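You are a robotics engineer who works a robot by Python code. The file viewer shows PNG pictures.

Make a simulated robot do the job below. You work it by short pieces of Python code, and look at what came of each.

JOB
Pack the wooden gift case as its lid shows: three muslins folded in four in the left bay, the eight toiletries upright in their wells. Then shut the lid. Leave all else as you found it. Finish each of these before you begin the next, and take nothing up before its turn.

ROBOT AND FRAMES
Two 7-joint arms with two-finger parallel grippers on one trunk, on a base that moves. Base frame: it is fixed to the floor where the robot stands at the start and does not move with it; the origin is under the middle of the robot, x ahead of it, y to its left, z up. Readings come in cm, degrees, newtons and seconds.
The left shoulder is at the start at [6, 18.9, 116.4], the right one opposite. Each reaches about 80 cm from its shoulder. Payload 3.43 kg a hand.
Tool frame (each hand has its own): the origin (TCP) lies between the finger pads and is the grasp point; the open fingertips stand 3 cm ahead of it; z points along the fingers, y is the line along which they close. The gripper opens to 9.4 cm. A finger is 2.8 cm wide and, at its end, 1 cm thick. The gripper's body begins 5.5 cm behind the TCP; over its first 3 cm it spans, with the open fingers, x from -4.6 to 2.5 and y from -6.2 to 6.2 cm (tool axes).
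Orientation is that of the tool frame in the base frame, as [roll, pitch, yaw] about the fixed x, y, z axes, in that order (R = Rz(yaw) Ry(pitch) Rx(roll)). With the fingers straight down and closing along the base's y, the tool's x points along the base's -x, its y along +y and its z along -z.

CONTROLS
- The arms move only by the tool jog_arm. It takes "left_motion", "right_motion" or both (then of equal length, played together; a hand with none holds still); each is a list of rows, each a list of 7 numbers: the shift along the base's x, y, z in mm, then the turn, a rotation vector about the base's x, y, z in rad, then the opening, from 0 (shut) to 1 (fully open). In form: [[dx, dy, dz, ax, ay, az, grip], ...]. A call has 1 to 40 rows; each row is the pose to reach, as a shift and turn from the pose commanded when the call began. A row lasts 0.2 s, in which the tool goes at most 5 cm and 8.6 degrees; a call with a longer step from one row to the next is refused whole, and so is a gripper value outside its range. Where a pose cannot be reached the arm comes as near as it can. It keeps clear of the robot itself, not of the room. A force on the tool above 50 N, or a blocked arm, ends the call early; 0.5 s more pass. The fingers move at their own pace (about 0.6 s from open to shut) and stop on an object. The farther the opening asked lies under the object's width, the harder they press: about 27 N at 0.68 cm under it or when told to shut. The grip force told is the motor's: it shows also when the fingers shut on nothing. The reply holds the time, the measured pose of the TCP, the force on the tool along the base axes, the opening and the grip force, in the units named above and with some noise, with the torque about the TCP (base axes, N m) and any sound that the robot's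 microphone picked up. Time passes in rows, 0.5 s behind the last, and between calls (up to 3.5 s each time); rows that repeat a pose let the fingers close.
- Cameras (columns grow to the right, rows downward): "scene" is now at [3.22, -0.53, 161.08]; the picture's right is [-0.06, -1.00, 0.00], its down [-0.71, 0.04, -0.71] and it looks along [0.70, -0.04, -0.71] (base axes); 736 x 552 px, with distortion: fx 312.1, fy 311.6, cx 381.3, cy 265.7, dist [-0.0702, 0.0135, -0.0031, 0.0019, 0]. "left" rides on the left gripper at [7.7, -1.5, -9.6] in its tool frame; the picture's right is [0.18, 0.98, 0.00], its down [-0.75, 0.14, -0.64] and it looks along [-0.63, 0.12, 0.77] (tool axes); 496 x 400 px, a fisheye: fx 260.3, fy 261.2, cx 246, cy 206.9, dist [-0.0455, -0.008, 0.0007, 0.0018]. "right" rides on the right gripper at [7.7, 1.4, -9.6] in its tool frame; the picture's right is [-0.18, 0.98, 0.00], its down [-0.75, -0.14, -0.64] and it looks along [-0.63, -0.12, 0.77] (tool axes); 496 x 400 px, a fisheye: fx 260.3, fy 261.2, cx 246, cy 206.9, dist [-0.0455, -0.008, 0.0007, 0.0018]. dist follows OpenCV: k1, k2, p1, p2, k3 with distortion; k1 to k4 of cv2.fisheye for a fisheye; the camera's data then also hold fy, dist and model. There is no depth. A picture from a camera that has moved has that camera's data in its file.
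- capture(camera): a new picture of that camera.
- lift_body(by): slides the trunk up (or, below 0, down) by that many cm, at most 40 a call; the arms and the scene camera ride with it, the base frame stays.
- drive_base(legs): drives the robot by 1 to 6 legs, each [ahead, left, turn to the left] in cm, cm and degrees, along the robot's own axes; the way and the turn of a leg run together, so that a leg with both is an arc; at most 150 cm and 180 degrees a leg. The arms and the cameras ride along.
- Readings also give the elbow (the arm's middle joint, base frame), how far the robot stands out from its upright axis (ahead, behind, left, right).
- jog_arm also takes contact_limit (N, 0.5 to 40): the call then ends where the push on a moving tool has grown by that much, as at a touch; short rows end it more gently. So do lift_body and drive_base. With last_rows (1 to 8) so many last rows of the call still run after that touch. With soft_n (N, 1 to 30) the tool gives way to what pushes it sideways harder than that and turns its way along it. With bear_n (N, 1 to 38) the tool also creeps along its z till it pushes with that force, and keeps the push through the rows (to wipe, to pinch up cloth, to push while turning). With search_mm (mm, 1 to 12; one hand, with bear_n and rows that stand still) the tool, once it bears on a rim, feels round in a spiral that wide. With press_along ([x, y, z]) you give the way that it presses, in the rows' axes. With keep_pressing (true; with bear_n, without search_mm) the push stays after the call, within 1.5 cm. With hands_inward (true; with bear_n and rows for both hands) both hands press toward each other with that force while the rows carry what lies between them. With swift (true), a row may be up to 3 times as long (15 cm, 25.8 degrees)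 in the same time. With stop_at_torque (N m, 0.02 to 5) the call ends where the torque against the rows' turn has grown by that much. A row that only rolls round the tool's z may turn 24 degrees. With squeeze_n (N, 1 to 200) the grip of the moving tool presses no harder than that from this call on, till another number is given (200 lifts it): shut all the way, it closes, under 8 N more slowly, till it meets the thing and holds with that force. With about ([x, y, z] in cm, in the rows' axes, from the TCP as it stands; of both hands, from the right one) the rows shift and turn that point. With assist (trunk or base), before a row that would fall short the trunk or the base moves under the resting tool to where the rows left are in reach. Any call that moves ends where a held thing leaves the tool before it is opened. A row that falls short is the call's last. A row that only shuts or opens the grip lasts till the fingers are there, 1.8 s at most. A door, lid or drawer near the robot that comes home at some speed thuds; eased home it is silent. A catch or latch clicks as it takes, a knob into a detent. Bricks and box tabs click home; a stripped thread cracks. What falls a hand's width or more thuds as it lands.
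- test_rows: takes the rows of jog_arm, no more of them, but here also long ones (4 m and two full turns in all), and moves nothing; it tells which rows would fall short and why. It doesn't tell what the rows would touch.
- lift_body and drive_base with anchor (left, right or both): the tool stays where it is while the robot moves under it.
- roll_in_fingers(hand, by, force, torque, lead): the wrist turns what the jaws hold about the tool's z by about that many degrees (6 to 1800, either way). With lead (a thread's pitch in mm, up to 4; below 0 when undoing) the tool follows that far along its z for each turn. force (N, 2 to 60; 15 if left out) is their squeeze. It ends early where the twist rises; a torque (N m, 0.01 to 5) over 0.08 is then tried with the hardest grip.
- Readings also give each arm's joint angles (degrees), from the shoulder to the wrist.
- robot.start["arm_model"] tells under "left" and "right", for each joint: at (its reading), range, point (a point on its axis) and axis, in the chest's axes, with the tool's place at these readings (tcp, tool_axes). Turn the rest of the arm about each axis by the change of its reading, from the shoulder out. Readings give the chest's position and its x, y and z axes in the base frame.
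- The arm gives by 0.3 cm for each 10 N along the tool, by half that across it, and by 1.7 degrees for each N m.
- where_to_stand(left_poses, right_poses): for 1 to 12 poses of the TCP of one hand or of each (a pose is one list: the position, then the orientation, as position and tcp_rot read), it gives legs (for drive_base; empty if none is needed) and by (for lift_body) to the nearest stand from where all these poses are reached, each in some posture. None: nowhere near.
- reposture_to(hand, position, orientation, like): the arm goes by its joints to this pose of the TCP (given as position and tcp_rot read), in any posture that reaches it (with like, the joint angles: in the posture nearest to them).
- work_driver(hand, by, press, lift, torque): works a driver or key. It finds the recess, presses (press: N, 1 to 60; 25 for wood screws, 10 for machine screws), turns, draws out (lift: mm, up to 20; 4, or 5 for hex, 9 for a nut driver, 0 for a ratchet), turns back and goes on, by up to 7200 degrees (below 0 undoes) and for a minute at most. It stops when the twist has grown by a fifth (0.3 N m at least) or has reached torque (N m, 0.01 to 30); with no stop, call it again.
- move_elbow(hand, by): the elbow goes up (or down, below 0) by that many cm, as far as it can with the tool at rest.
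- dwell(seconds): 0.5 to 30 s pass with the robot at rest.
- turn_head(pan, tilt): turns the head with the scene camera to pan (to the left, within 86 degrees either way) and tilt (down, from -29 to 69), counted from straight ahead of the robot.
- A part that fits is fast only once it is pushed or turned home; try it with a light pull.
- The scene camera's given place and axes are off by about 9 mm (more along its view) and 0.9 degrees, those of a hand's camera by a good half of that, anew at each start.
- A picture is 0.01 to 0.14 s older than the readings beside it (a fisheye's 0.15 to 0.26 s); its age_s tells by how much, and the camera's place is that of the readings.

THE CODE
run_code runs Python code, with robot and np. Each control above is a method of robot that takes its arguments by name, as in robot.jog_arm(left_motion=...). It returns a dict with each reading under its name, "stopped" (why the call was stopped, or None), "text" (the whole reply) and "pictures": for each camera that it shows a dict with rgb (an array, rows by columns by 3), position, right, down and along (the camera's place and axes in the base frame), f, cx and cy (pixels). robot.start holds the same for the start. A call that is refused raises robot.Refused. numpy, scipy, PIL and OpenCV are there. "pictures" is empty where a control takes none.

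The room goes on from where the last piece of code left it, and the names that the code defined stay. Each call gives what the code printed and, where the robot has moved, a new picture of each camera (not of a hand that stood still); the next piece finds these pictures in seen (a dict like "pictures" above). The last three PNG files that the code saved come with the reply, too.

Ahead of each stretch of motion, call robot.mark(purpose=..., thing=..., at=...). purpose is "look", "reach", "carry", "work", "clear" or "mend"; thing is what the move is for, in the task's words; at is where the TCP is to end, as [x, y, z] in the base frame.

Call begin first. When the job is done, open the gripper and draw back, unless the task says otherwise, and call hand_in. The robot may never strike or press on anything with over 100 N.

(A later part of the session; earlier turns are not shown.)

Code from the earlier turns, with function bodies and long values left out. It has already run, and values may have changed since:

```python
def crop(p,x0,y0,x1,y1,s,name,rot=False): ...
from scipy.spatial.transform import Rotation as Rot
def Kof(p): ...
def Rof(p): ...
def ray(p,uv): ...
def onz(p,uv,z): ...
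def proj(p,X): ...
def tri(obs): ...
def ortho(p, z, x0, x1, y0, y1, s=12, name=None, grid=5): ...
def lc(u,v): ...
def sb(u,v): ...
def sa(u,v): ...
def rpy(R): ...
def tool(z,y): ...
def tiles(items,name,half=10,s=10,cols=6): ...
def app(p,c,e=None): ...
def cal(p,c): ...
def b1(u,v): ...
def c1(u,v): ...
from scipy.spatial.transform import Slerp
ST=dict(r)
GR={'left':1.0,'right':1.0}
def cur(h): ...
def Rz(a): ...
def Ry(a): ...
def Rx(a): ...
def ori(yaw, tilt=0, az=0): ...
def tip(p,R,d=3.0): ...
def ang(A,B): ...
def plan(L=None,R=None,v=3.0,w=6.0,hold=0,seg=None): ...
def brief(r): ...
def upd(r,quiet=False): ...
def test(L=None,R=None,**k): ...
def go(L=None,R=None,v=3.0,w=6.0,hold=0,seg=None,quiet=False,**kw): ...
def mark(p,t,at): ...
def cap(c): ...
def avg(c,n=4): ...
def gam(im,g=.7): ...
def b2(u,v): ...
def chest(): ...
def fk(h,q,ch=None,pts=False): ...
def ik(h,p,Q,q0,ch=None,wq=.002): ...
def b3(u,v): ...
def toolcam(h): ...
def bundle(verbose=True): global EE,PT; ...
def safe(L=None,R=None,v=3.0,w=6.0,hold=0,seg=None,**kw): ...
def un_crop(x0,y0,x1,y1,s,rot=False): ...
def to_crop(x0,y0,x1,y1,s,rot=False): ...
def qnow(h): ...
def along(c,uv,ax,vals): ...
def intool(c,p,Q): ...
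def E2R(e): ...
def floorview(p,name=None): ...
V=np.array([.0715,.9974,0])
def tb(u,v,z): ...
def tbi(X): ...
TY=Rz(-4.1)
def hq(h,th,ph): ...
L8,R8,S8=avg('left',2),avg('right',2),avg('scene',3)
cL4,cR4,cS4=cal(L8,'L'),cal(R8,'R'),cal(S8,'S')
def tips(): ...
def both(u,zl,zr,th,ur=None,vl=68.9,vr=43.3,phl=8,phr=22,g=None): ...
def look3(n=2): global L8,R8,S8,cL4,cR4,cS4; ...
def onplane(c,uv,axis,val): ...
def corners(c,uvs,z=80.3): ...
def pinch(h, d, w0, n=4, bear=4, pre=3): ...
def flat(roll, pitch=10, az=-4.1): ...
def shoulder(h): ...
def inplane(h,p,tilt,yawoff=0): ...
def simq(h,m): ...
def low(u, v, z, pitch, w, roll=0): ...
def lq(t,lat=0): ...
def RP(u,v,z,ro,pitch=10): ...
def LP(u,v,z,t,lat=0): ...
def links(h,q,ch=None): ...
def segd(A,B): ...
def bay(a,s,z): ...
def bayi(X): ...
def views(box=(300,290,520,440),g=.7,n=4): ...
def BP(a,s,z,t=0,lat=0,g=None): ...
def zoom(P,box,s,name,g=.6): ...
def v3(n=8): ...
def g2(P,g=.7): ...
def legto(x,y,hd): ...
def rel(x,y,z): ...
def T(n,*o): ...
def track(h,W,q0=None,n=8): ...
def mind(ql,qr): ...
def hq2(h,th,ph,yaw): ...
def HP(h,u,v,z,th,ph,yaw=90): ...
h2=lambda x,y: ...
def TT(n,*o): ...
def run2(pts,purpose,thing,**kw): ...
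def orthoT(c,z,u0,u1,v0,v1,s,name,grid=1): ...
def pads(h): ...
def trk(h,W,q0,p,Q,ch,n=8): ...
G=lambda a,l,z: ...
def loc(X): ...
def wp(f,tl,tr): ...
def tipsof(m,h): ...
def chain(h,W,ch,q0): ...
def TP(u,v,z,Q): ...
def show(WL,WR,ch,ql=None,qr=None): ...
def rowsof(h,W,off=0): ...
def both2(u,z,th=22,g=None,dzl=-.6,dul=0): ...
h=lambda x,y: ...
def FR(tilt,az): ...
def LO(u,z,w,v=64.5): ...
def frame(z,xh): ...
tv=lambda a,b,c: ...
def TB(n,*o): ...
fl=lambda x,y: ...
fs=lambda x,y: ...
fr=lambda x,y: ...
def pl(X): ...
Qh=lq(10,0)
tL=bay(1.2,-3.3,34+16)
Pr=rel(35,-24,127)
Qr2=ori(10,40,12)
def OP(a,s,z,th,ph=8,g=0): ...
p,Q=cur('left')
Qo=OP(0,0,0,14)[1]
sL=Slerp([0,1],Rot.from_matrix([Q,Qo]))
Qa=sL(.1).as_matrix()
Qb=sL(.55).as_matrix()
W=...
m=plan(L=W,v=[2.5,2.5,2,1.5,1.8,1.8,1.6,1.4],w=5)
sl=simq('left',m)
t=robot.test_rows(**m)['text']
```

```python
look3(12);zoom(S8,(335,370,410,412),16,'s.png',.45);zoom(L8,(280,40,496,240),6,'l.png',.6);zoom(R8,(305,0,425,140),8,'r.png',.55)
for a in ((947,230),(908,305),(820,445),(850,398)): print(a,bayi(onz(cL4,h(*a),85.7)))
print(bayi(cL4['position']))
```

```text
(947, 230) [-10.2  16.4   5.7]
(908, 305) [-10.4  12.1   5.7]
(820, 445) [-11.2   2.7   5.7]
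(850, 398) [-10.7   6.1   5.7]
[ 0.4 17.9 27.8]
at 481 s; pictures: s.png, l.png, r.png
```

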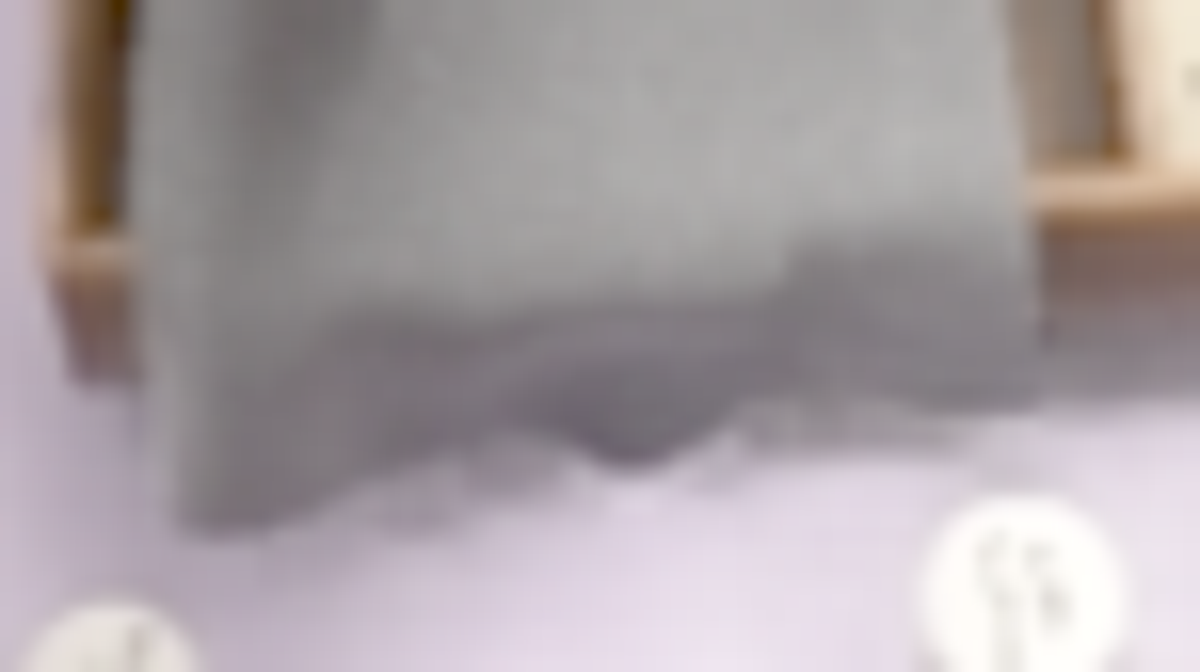

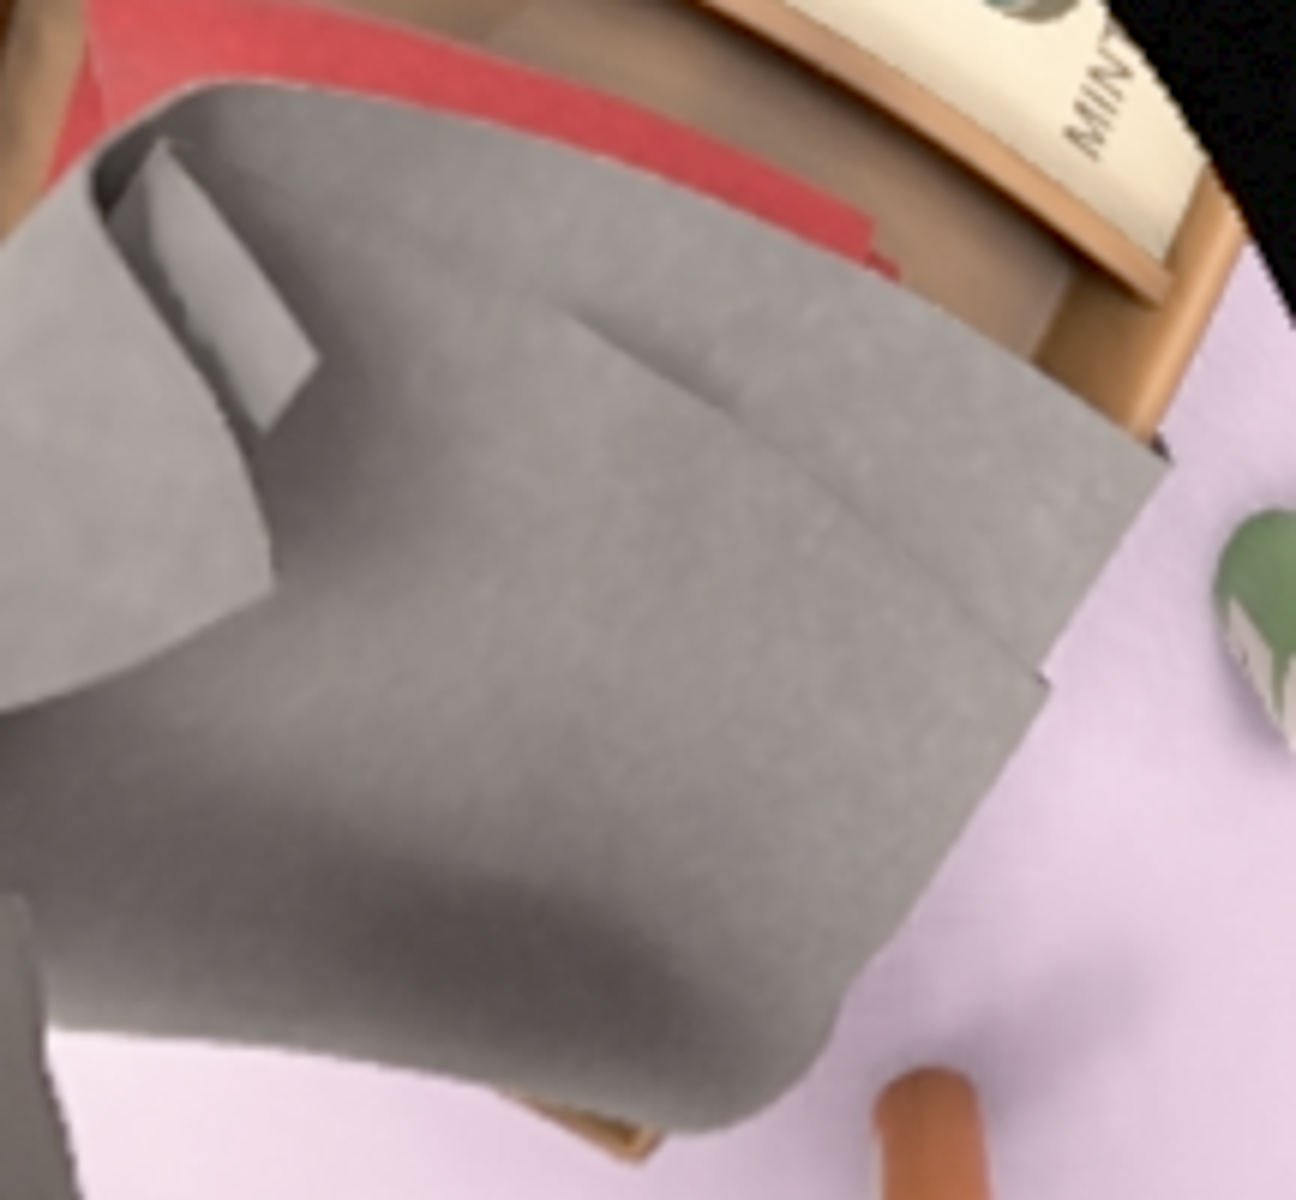

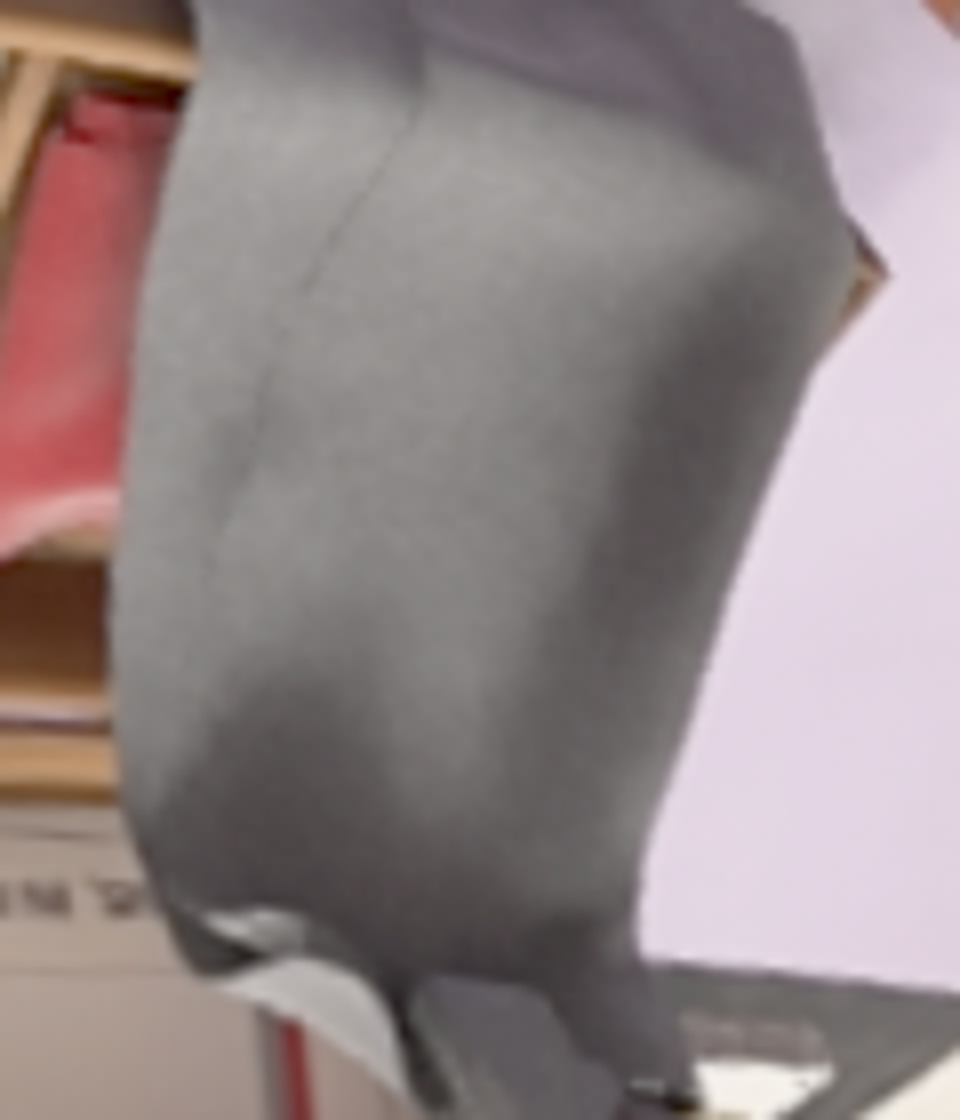

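```python
Qp=TY@ori(0,45,78)
def RP(a,s,z,g=0): return (tip(bay(a,s,z),Qp),Qp,g)
W=[RP(-11.5,15,13,.1),RP(-10.3,9.6,8.2,0)]
m=plan(R=W,v=2.5,w=6);sr=simq('right',m);print([(a[0],a[1],mind(qnow('left'),a[0])[0]) for a in sr[::3]+sr[-1:]])
t=robot.test_rows(**m)['text'];print(t)
if 'every row' in t:
    mark('reach','grey muslin',W[-1][0]);upd(robot.jog_arm(**m));GR['right']=0;views((320,340,440,430))
```

```text
[([27.0, -5.0, 36.0, 138.0, -58.0, -32.0, 20.0], 0.0, 23.4), ([20.0, 13.0, 34.0, 131.0, -64.0, -34.0, 36.0], 0.0, 21.2), ([15.0, 32.0, 29.0, 121.0, -75.0, -39.0, 56.0], 0.0, 19.4), ([8.0, 49.0, 26.0, 110.0, -81.0, -45.0, 71.0], 0.0, 18.0), ([-0.0, 55.0, 27.0, 103.0, -72.0, -46.0, 70.0], 0.0, 15.5), ([-0.0, 55.0, 27.0, 103.0, -72.0, -46.0, 70.0], 0.0, 15.5)]
every row is in reach
left [64.23, 12.32, 99.86] [-153.6, 7.8, -90.6] F [-0.3, 0.1, -0.6] w 0.24 5.8 q [-32.1, 41.5, 27.3, 78.0, -56.1, 25.5, 173.6]
right [50.37, 10.35, 90.34] [135.7, 8.3, 172.8] F [-0.1, 0.1, -0.2] w 0.0 21.5 q [-0.3, 55.7, 26.3, 104.1, -72.3, -46.5, 69.7]
t 483.9 base [11.66, 17.92, -4.2] stopped None ["right joints allow a turn about the tool's z of: [100.0, -270.0]", 'stops so far: 2, the hardest at 50 N']
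at 484 s; pictures: scene, right, l.png, r.png, s.png
```

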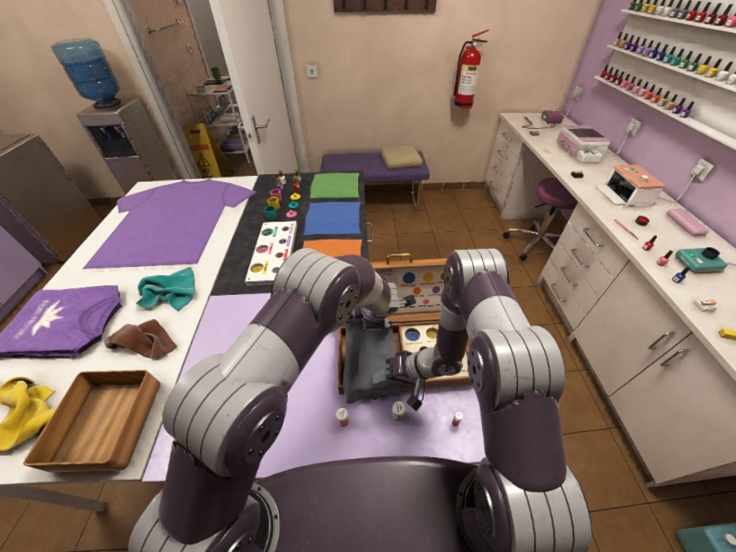

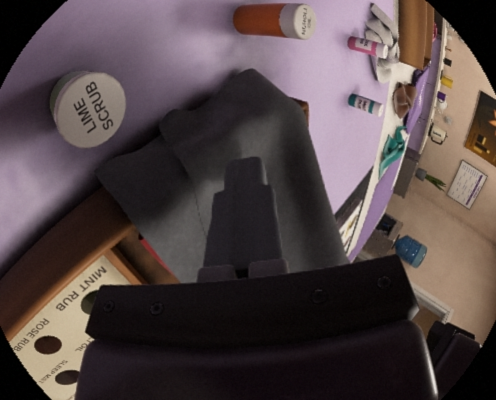

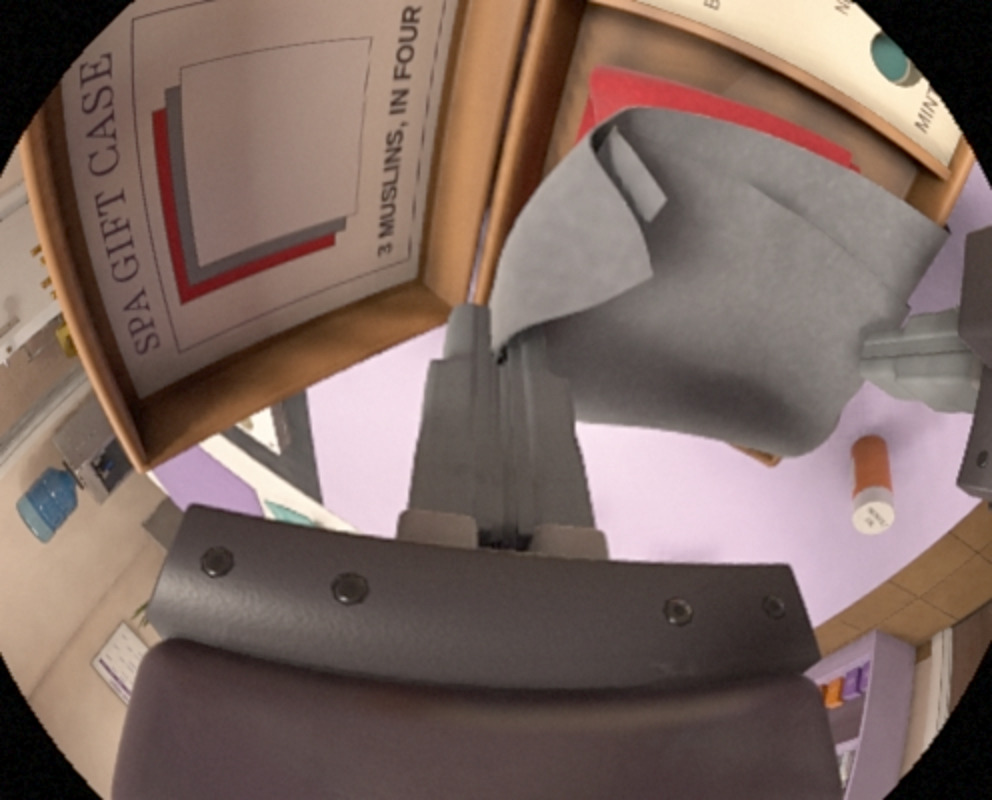

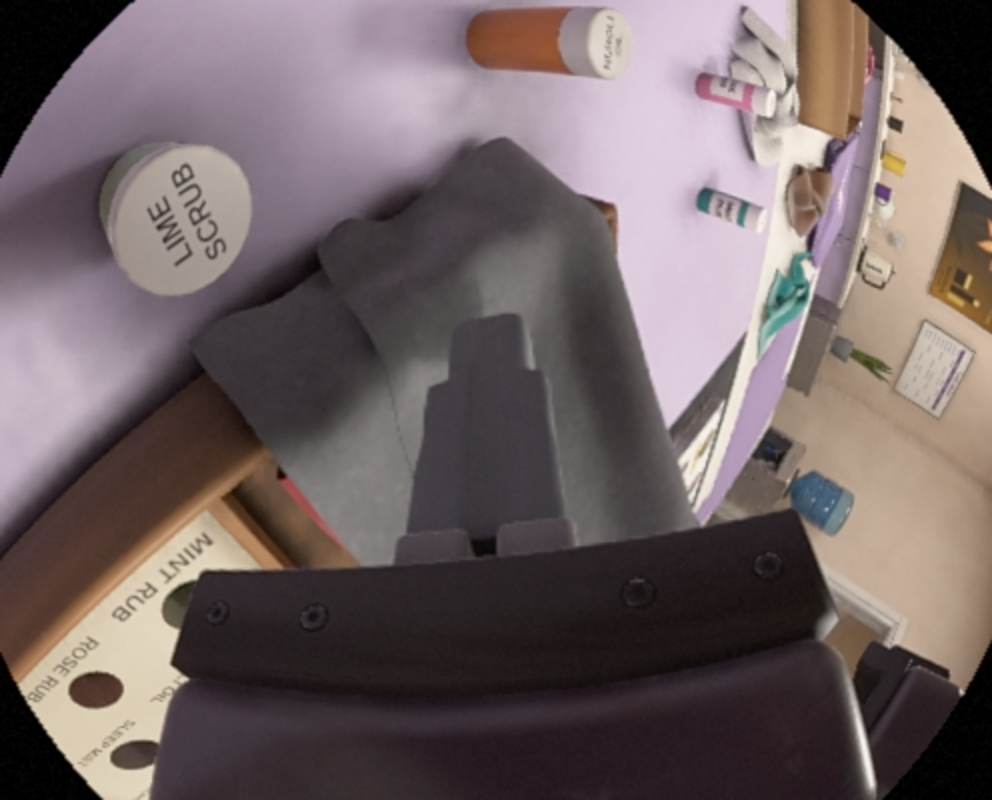

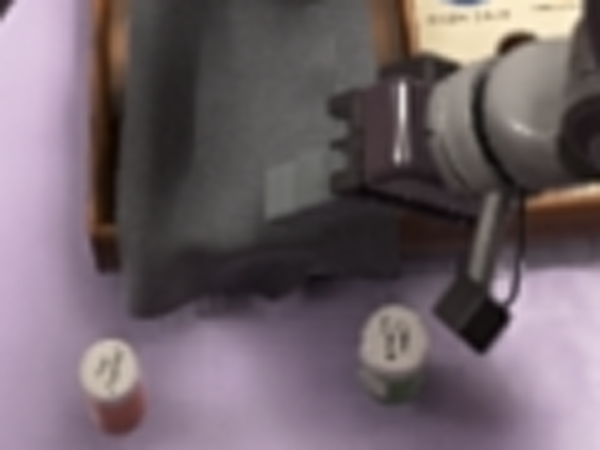

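```python
for a in ((255,440),(275,462),(613,203),(380,352)): print(a,bayi(onz(cR4,h(*a),85.4)))
pr,Qr=cur('right');print(bayi(pr+3*Qr[:,2]))
mark('work','grey muslin',pr-4.4*V-[0,0,1.5])
rows=[[0,0,-6,0,0,0,0],[0,0,-12,0,0,0,0]]+[[0,0,-13,0,0,0,0]]*3+[[*(-V[:2]*d).round(1),-13,0,0,0,0] for d in (3,8,14,20,26,32,38,42,44)]
r=robot.jog_arm(right_motion=rows,bear_n=3,press_along=[0,0,-1]);upd(r)
pr,Qr=cur('right');print(bayi(pr+3*Qr[:,2]));views((320,340,440,430))
```

```text
(255, 440) [-10.5  16.3   5.4]
(275, 462) [-9.4 16.2  5.4]
(613, 203) [-10.4  -0.5   5.4]
(380, 352) [-10.4  11.7   5.4]
[-10.3   9.5   8.2]
left [64.18, 12.33, 99.88] [-153.6, 7.8, -90.6] F [-0.8, -0.2, -0.9] w 0.27 6.8 q [-32.0, 41.5, 27.3, 78.0, -56.0, 25.5, 173.5]
right [50.02, 5.94, 88.62] [135.5, 8.4, 172.8] F [0.3, 2.1, 5.1] w 0.0 21.0 q [8.2, 59.6, 25.5, 101.3, -80.3, -45.8, 69.0]
t 487.1 base [11.66, 17.92, -4.2] stopped None ["right joints allow a turn about the tool's z of: [100.0, -270.0]", 'stops so far: 2, the hardest at 50 N']
[-10.3  14.    6.5]
at 487 s; pictures: scene, right, l.png, r.png, s.png
```

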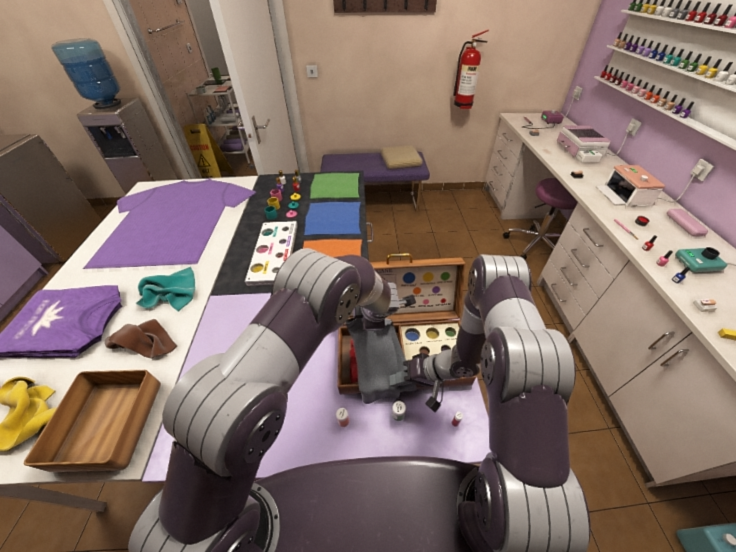

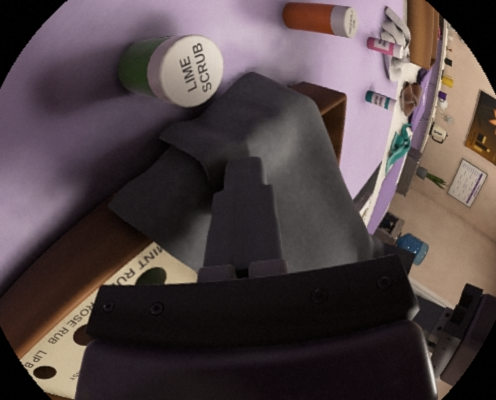

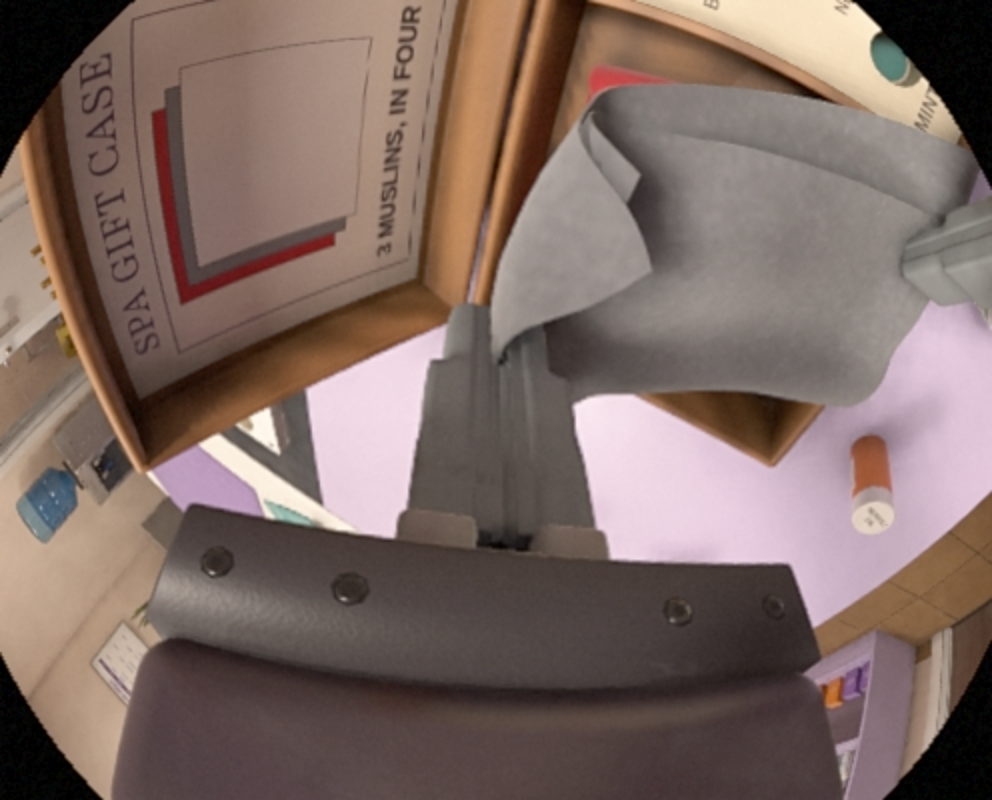

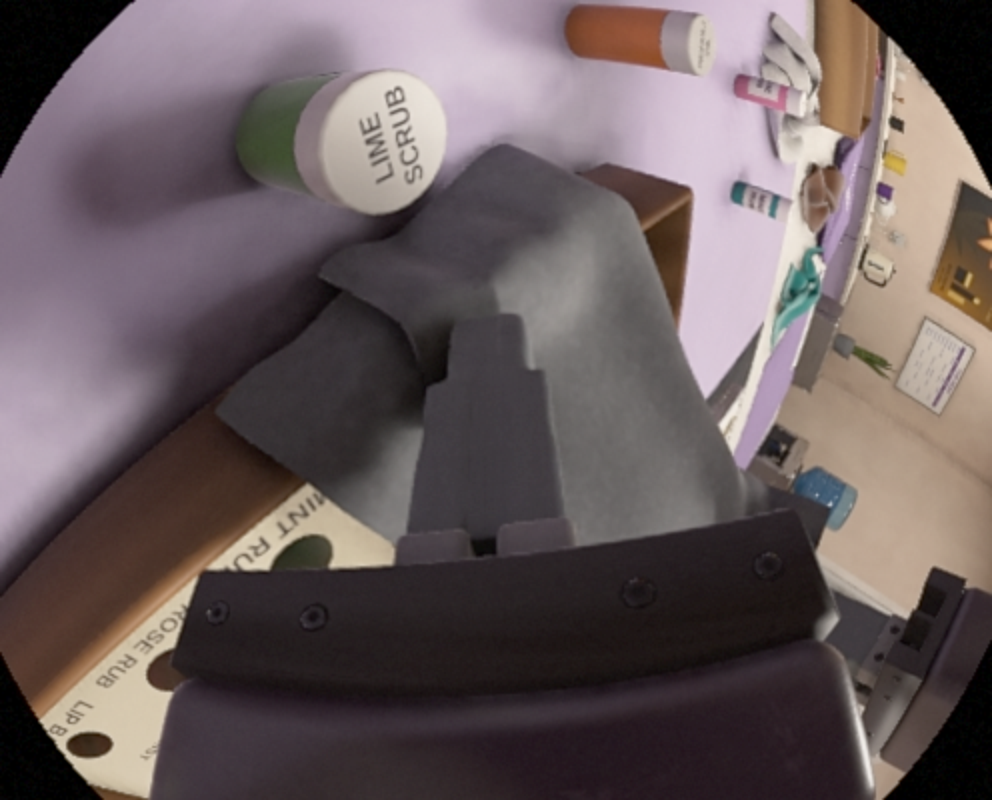

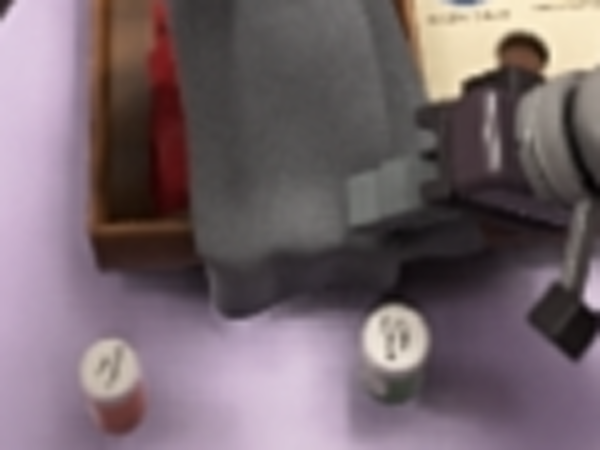

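```python
pr,Qr=cur('right')
def OY(a,s,z,th,ph=0,yaw=90,g=0): Q=hq2('left',th,ph,yaw);return (tip(bay(a,s,z),Q),Q,g)
Qg=TY@ori(66,66,66)
Rw=[(pr+[0,-1,3],Qr,.1),(pr+[-1,-5,6],Slerp([0,1],Rot.from_matrix([Qr,Qg]))(.4).as_matrix(),.3),(tip(bay(-13.5,19,15),Qg),Qg,.35)]
Lw=[OY(4,8.3,17.6,26,6),OY(-3,8.3,27,21,2,82),OY(-8,8,38.5,18,0,72)]
m=plan(L=Lw,R=Rw,v=2.2,w=6,hold=3);sl=simq('left',m);sr=simq('right',m)
for a,b in list(zip(sl,sr))[::3]: print(a,b,mind(a[0],b[0])[0])
t=robot.test_rows(**m)['text'];print(t)
if 'every row' in t:
    mark('mend','grey muslin',Rw[-1][0]);upd(robot.jog_arm(**m));GR['right']=.35;views((320,280,460,420))
```

```text
([-32.0, 40.0, 30.0, 76.0, -55.0, 25.0, 172.0], 0.0) ([9.0, 58.0, 25.0, 102.0, -81.0, -46.0, 70.0], 0.0) 19.4
([-31.0, 35.0, 28.0, 84.0, -50.0, 22.0, 165.0], 0.0) ([14.0, 51.0, 27.0, 107.0, -84.0, -47.0, 60.0], 0.0) 20.4
([-33.0, 24.0, 22.0, 98.0, -37.0, 23.0, 149.0], 0.0) ([20.0, 48.0, 31.0, 107.0, -84.0, -51.0, 39.0], 0.0) 23.7
([-34.0, 17.0, 18.0, 104.0, -27.0, 28.0, 136.0], 0.0) ([24.0, 47.0, 36.0, 106.0, -84.0, -56.0, 19.0], 0.0) 27.4
([-35.0, 11.0, 15.0, 107.0, -20.0, 34.0, 125.0], 0.0) ([27.0, 46.0, 41.0, 104.0, -87.0, -62.0, -1.0], 0.0) 28.9
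([-35.0, 8.0, 12.0, 107.0, -16.0, 40.0, 118.0], 0.0) ([31.0, 47.0, 44.0, 102.0, -91.0, -65.0, -14.0], 0.0) 30.5
([-35.0, 8.0, 12.0, 107.0, -16.0, 40.0, 118.0], 0.0) ([31.0, 47.0, 44.0, 102.0, -91.0, -65.0, -14.0], 0.0) 30.5
every row is in reach
left [52.4, 13.75, 121.38] [-162.7, 5.3, -111.2] F [-0.1, 0.3, -0.6] w 0.24 6.5 q [-34.9, 7.5, 11.0, 106.7, -15.5, 40.7, 117.6]
right [45.77, 0.67, 96.1] [179.9, 66.2, -118.4] F [-0.3, 0.3, -0.3] w 3.21 0.0 q [30.8, 46.4, 43.1, 103.4, -90.7, -65.3, -14.1]
t 491.1 base [11.66, 17.92, -4.2] stopped None ["left joints allow a turn about the tool's z of: [290.0, -50.0]", "right joints allow a turn about the tool's z of: [190.0, -180.0]", 'stops so far: 2, the hardest at 50 N']
at 491 s; pictures: scene, right, left, l.png, r.png, s.png
```

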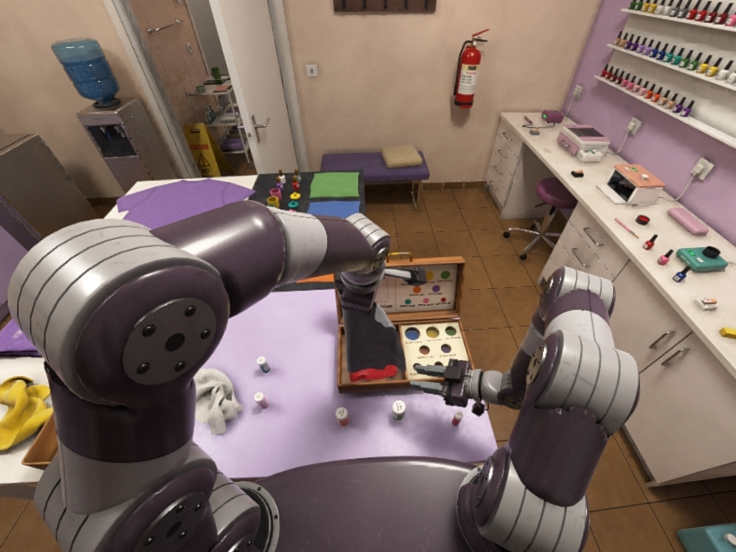

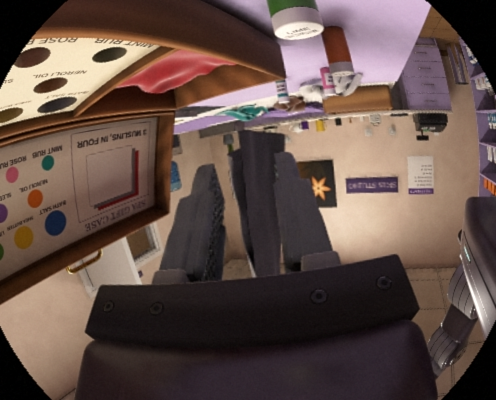

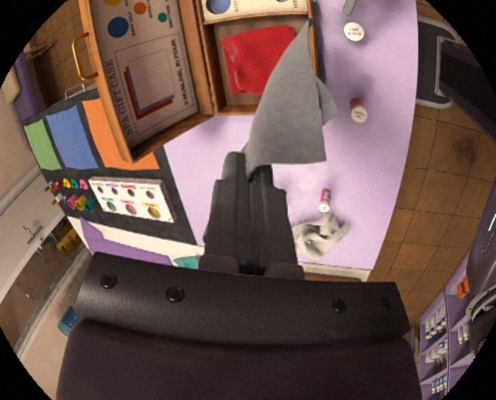

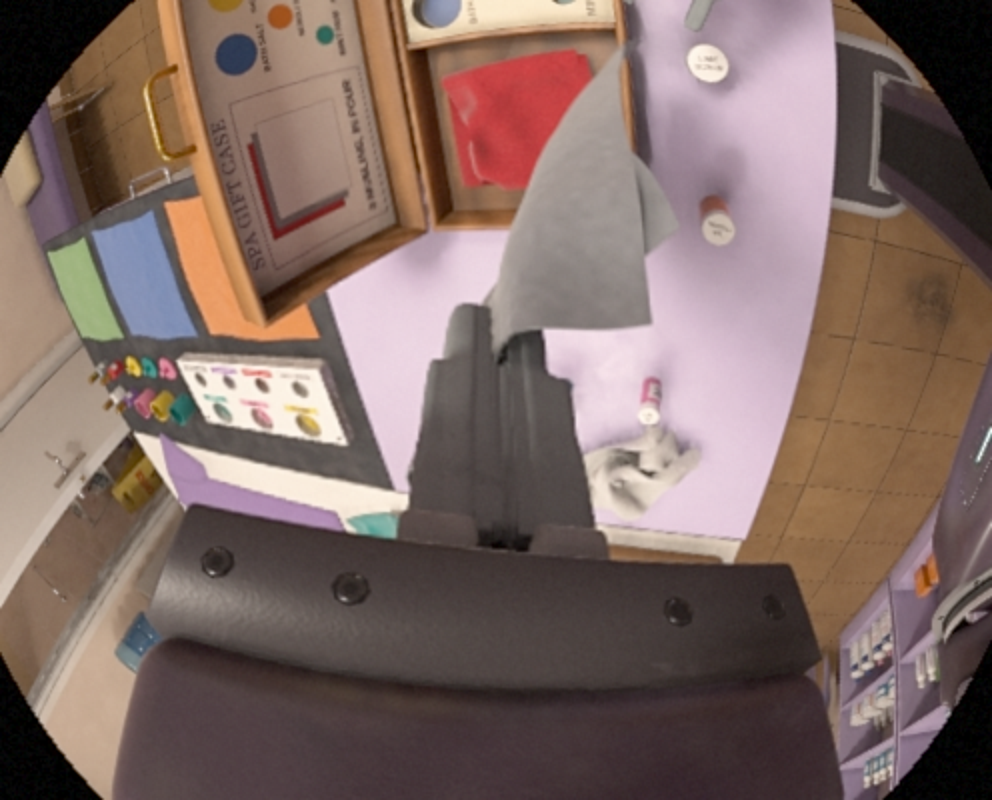

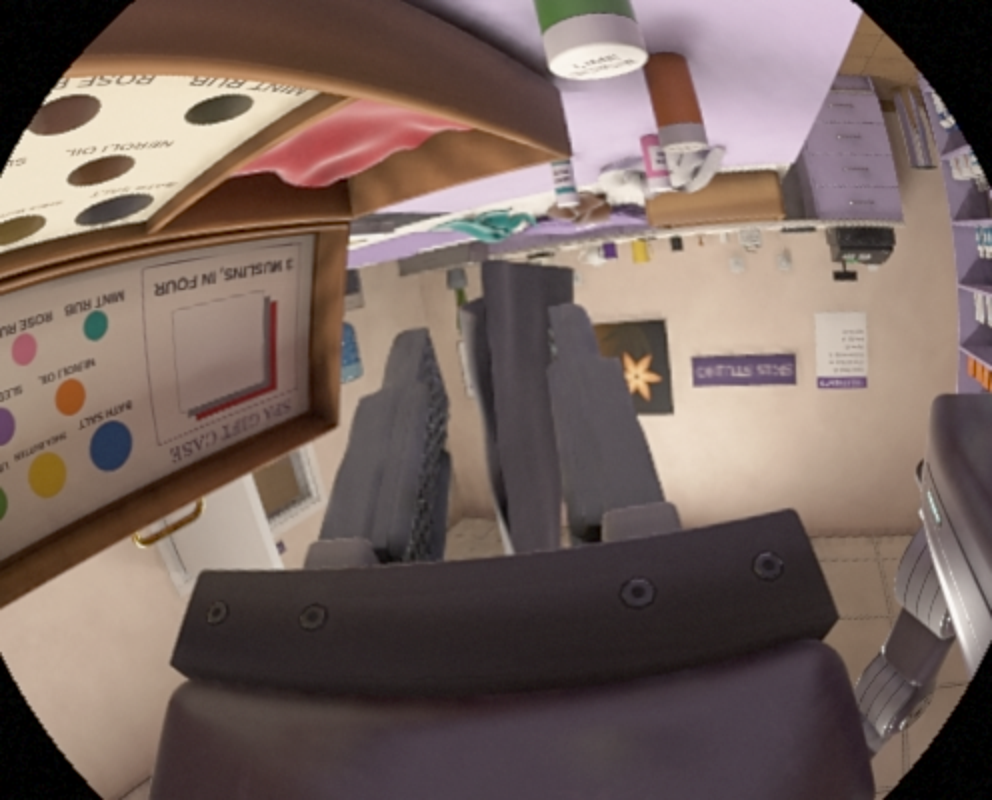

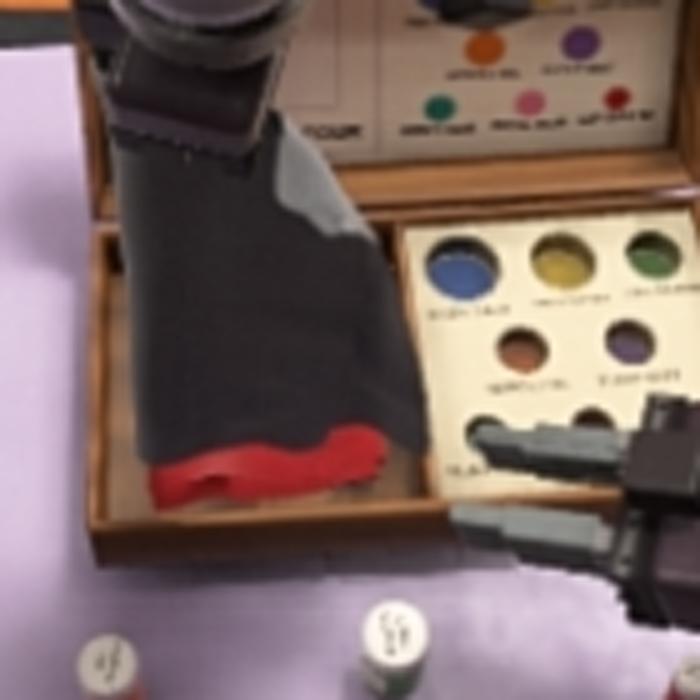

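```python
look3(14);zoom(R8,(205,110,315,280),7,'r.png',.45);zoom(S8,(335,325,425,385),13,'s.png',.4)
```

```text
at 492 s; pictures: r.png, s.png
```

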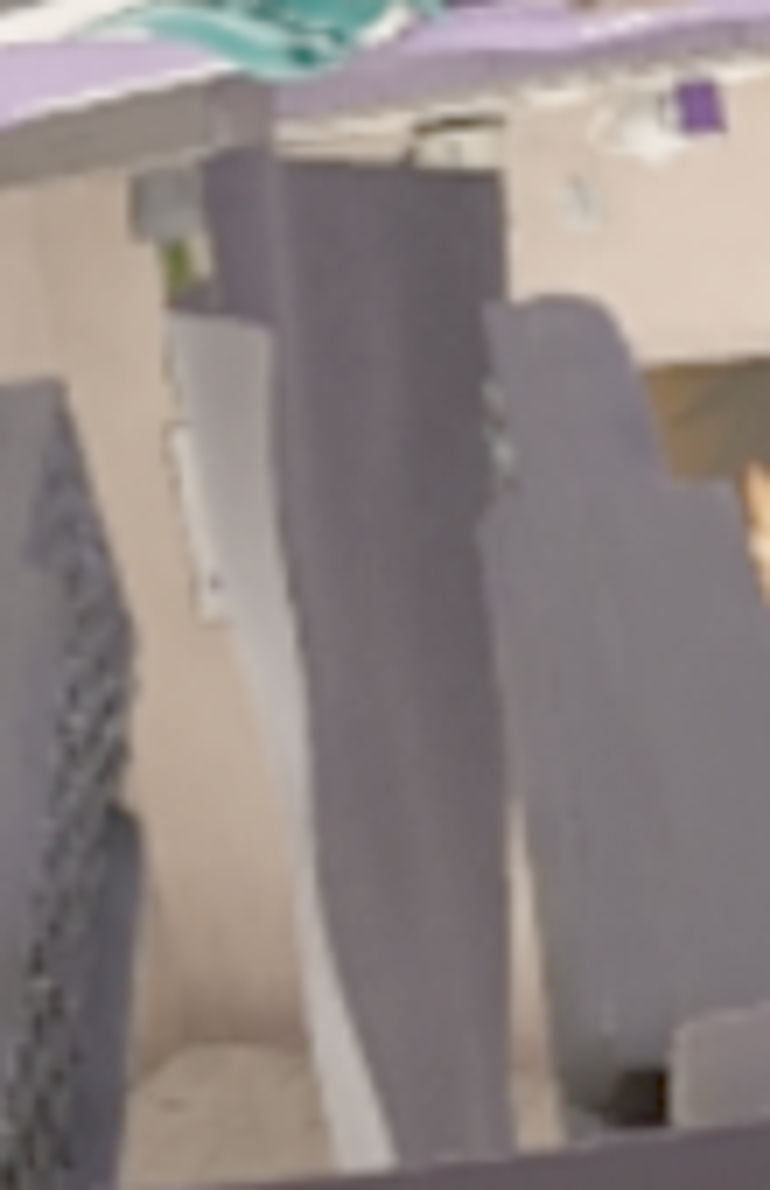

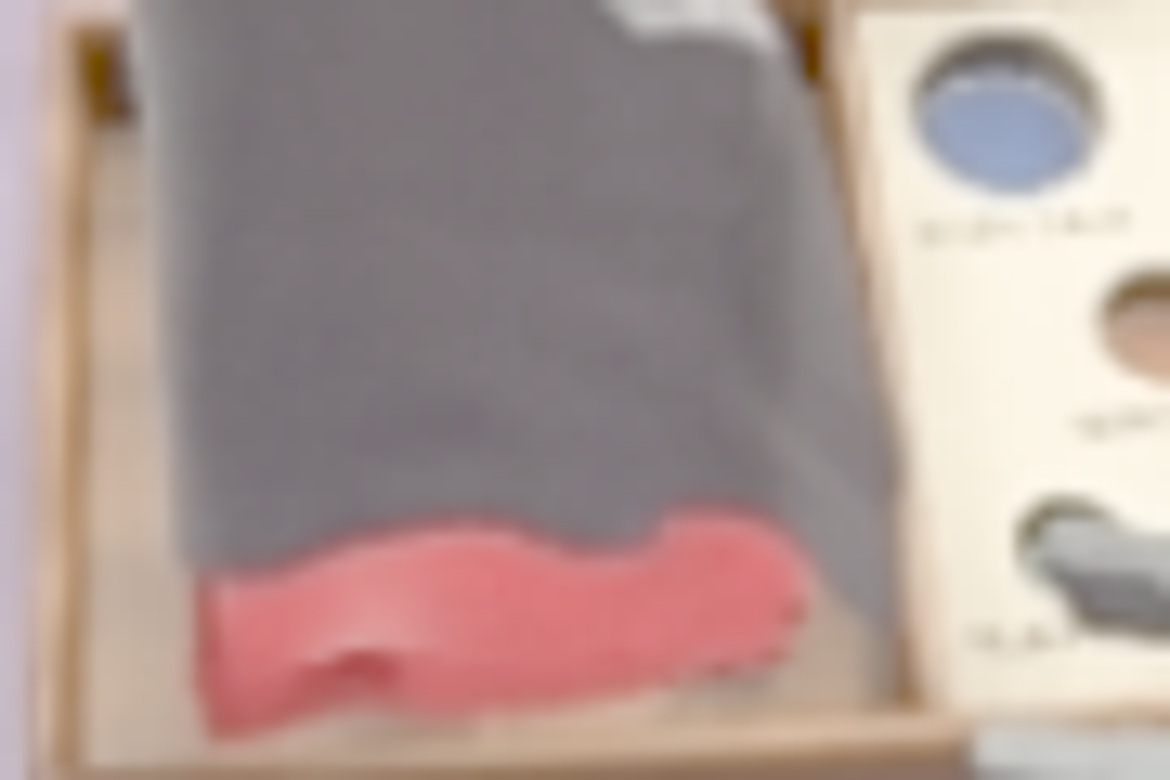

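```python
fr=lambda x,y:(205+(x+.5)/7-.5,110+(y+.5)/7-.5);fs=lambda x,y:(335+(x+.5)/13-.5,325+(y+.5)/13-.5)
def pl(X):
    b=proj(cS4,X);c=proj(cR4,X);pp,QQ=cur('right')
    print('   S',((b-[335,325]+.5)*13).round(),'R',((c-[205,110]+.5)*7).round(),'L',(proj(cL4,X)*2).round(),'Rtool',(QQ.T@(X-pp)).round(1))
for nm,o in [('lower c',[(cS4,fs(885,640)),(cR4,fr(272,322))]),('lower c L',[(cL4,h(625,47)),(cR4,fr(272,322))]),('lower hem',[(cS4,fs(740,510)),(cR4,fr(172,312))]),('upper c',[(cS4,fs(655,535)),(cR4,fr(203,160))]),('upper hem',[(cS4,fs(590,552)),(cR4,fr(275,150))]),('upper hem2',[(cS4,fs(460,520)),(cR4,fr(300,160))]),('bulge',[(cS4,fs(205,570)),(cR4,fr(500,175))])]:
    X=TB(nm,*o);pl(X)
print(bayi(cR4['position']))
```

```text
lower c [-12.   16.5  13.9] 0.3
   S [885. 642.] R [270. 325.] L [648.  47.] Rtool [-0.3 -0.2  6.1]
lower c L [-11.1  16.2  14. ] 9.5
   S [863. 595.] R [206. 339.] L [634.  51.] Rtool [-0.6 -1.   6.7]
lower hem [-9.2 13.9 13.8] 1.1
   S [738. 516.] R [165. 318.] L [608.  81.] Rtool [-1.7 -1.8  9.3]
upper c [-8.8 12.3 12.1] 2.0
   S [651. 546.] R [190. 170.] L [608. 102.] Rtool [-0.8 -1.4 11.5]
upper hem [-9.1 10.9 12.2] 2.0
   S [587. 563.] R [262. 159.] L [613. 119.] Rtool [-1.2 -0.6 12.5]
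upper hem2 [-8.2  8.4 12.3] 1.0
   S [458. 527.] R [293. 165.] L [603. 151.] Rtool [-2.4 -0.4 14.9]
bulge [-9.2  3.3 13. ] 0.5
   S [205. 574.] R [497. 178.] L [619. 218.] Rtool [-4.7  2.6 18.5]
[-20.9  31.9  12.6]
at 492 s; pictures: none, as the robot has not moved
```

```python
mark('reach','grey muslin',bay(-9.8,12.8,18))
z0=ST['right_position'][2];upd(robot.lift_body(by=6),True);dz=ST['right_position'][2]-z0;print(dz)
Qg=TY@ori(75,96,75)
W=[(tip(bay(-11.3,18.5,11.3+dz),Qg),Qg,.3),(tip(bay(-9.1,9.9,12.25+dz),Qg),Qg,.3)]
m=plan(R=W,v=2,w=6);m['right_motion'].append(m['right_motion'][-1][:6]+[0])
t=robot.test_rows(**m)['text'];print(t)
if 'every row' in t:
    upd(robot.jog_arm(**m));GR['right']=0;look3(10);zoom(R8,(165,60,345,280),5,'r.png',.45);zoom(S8,(335,325,425,385),13,'s.png',.4)
```

```text
5.980000000000004
every row is in reach
left [52.39, 13.83, 127.33] [-162.7, 5.3, -111.1] F [-0.1, 0.0, -0.5] w 0.24 5.8 q [-34.9, 7.5, 11.0, 106.9, -15.6, 40.5, 117.7]
right [51.09, 9.18, 97.95] [0.5, 84.0, 71.5] F [-0.3, 0.5, -0.2] w 0.21 27.1 q [12.8, 80.0, 34.0, 72.4, -88.6, -96.2, -6.5]
t 496.2 base [11.66, 17.92, -4.2] stopped None ["right joints allow a turn about the tool's z of: [180.0, -180.0]", 'stops so far: 2, the hardest at 50 N']
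at 497 s; pictures: scene, right, left, r.png, s.png
```

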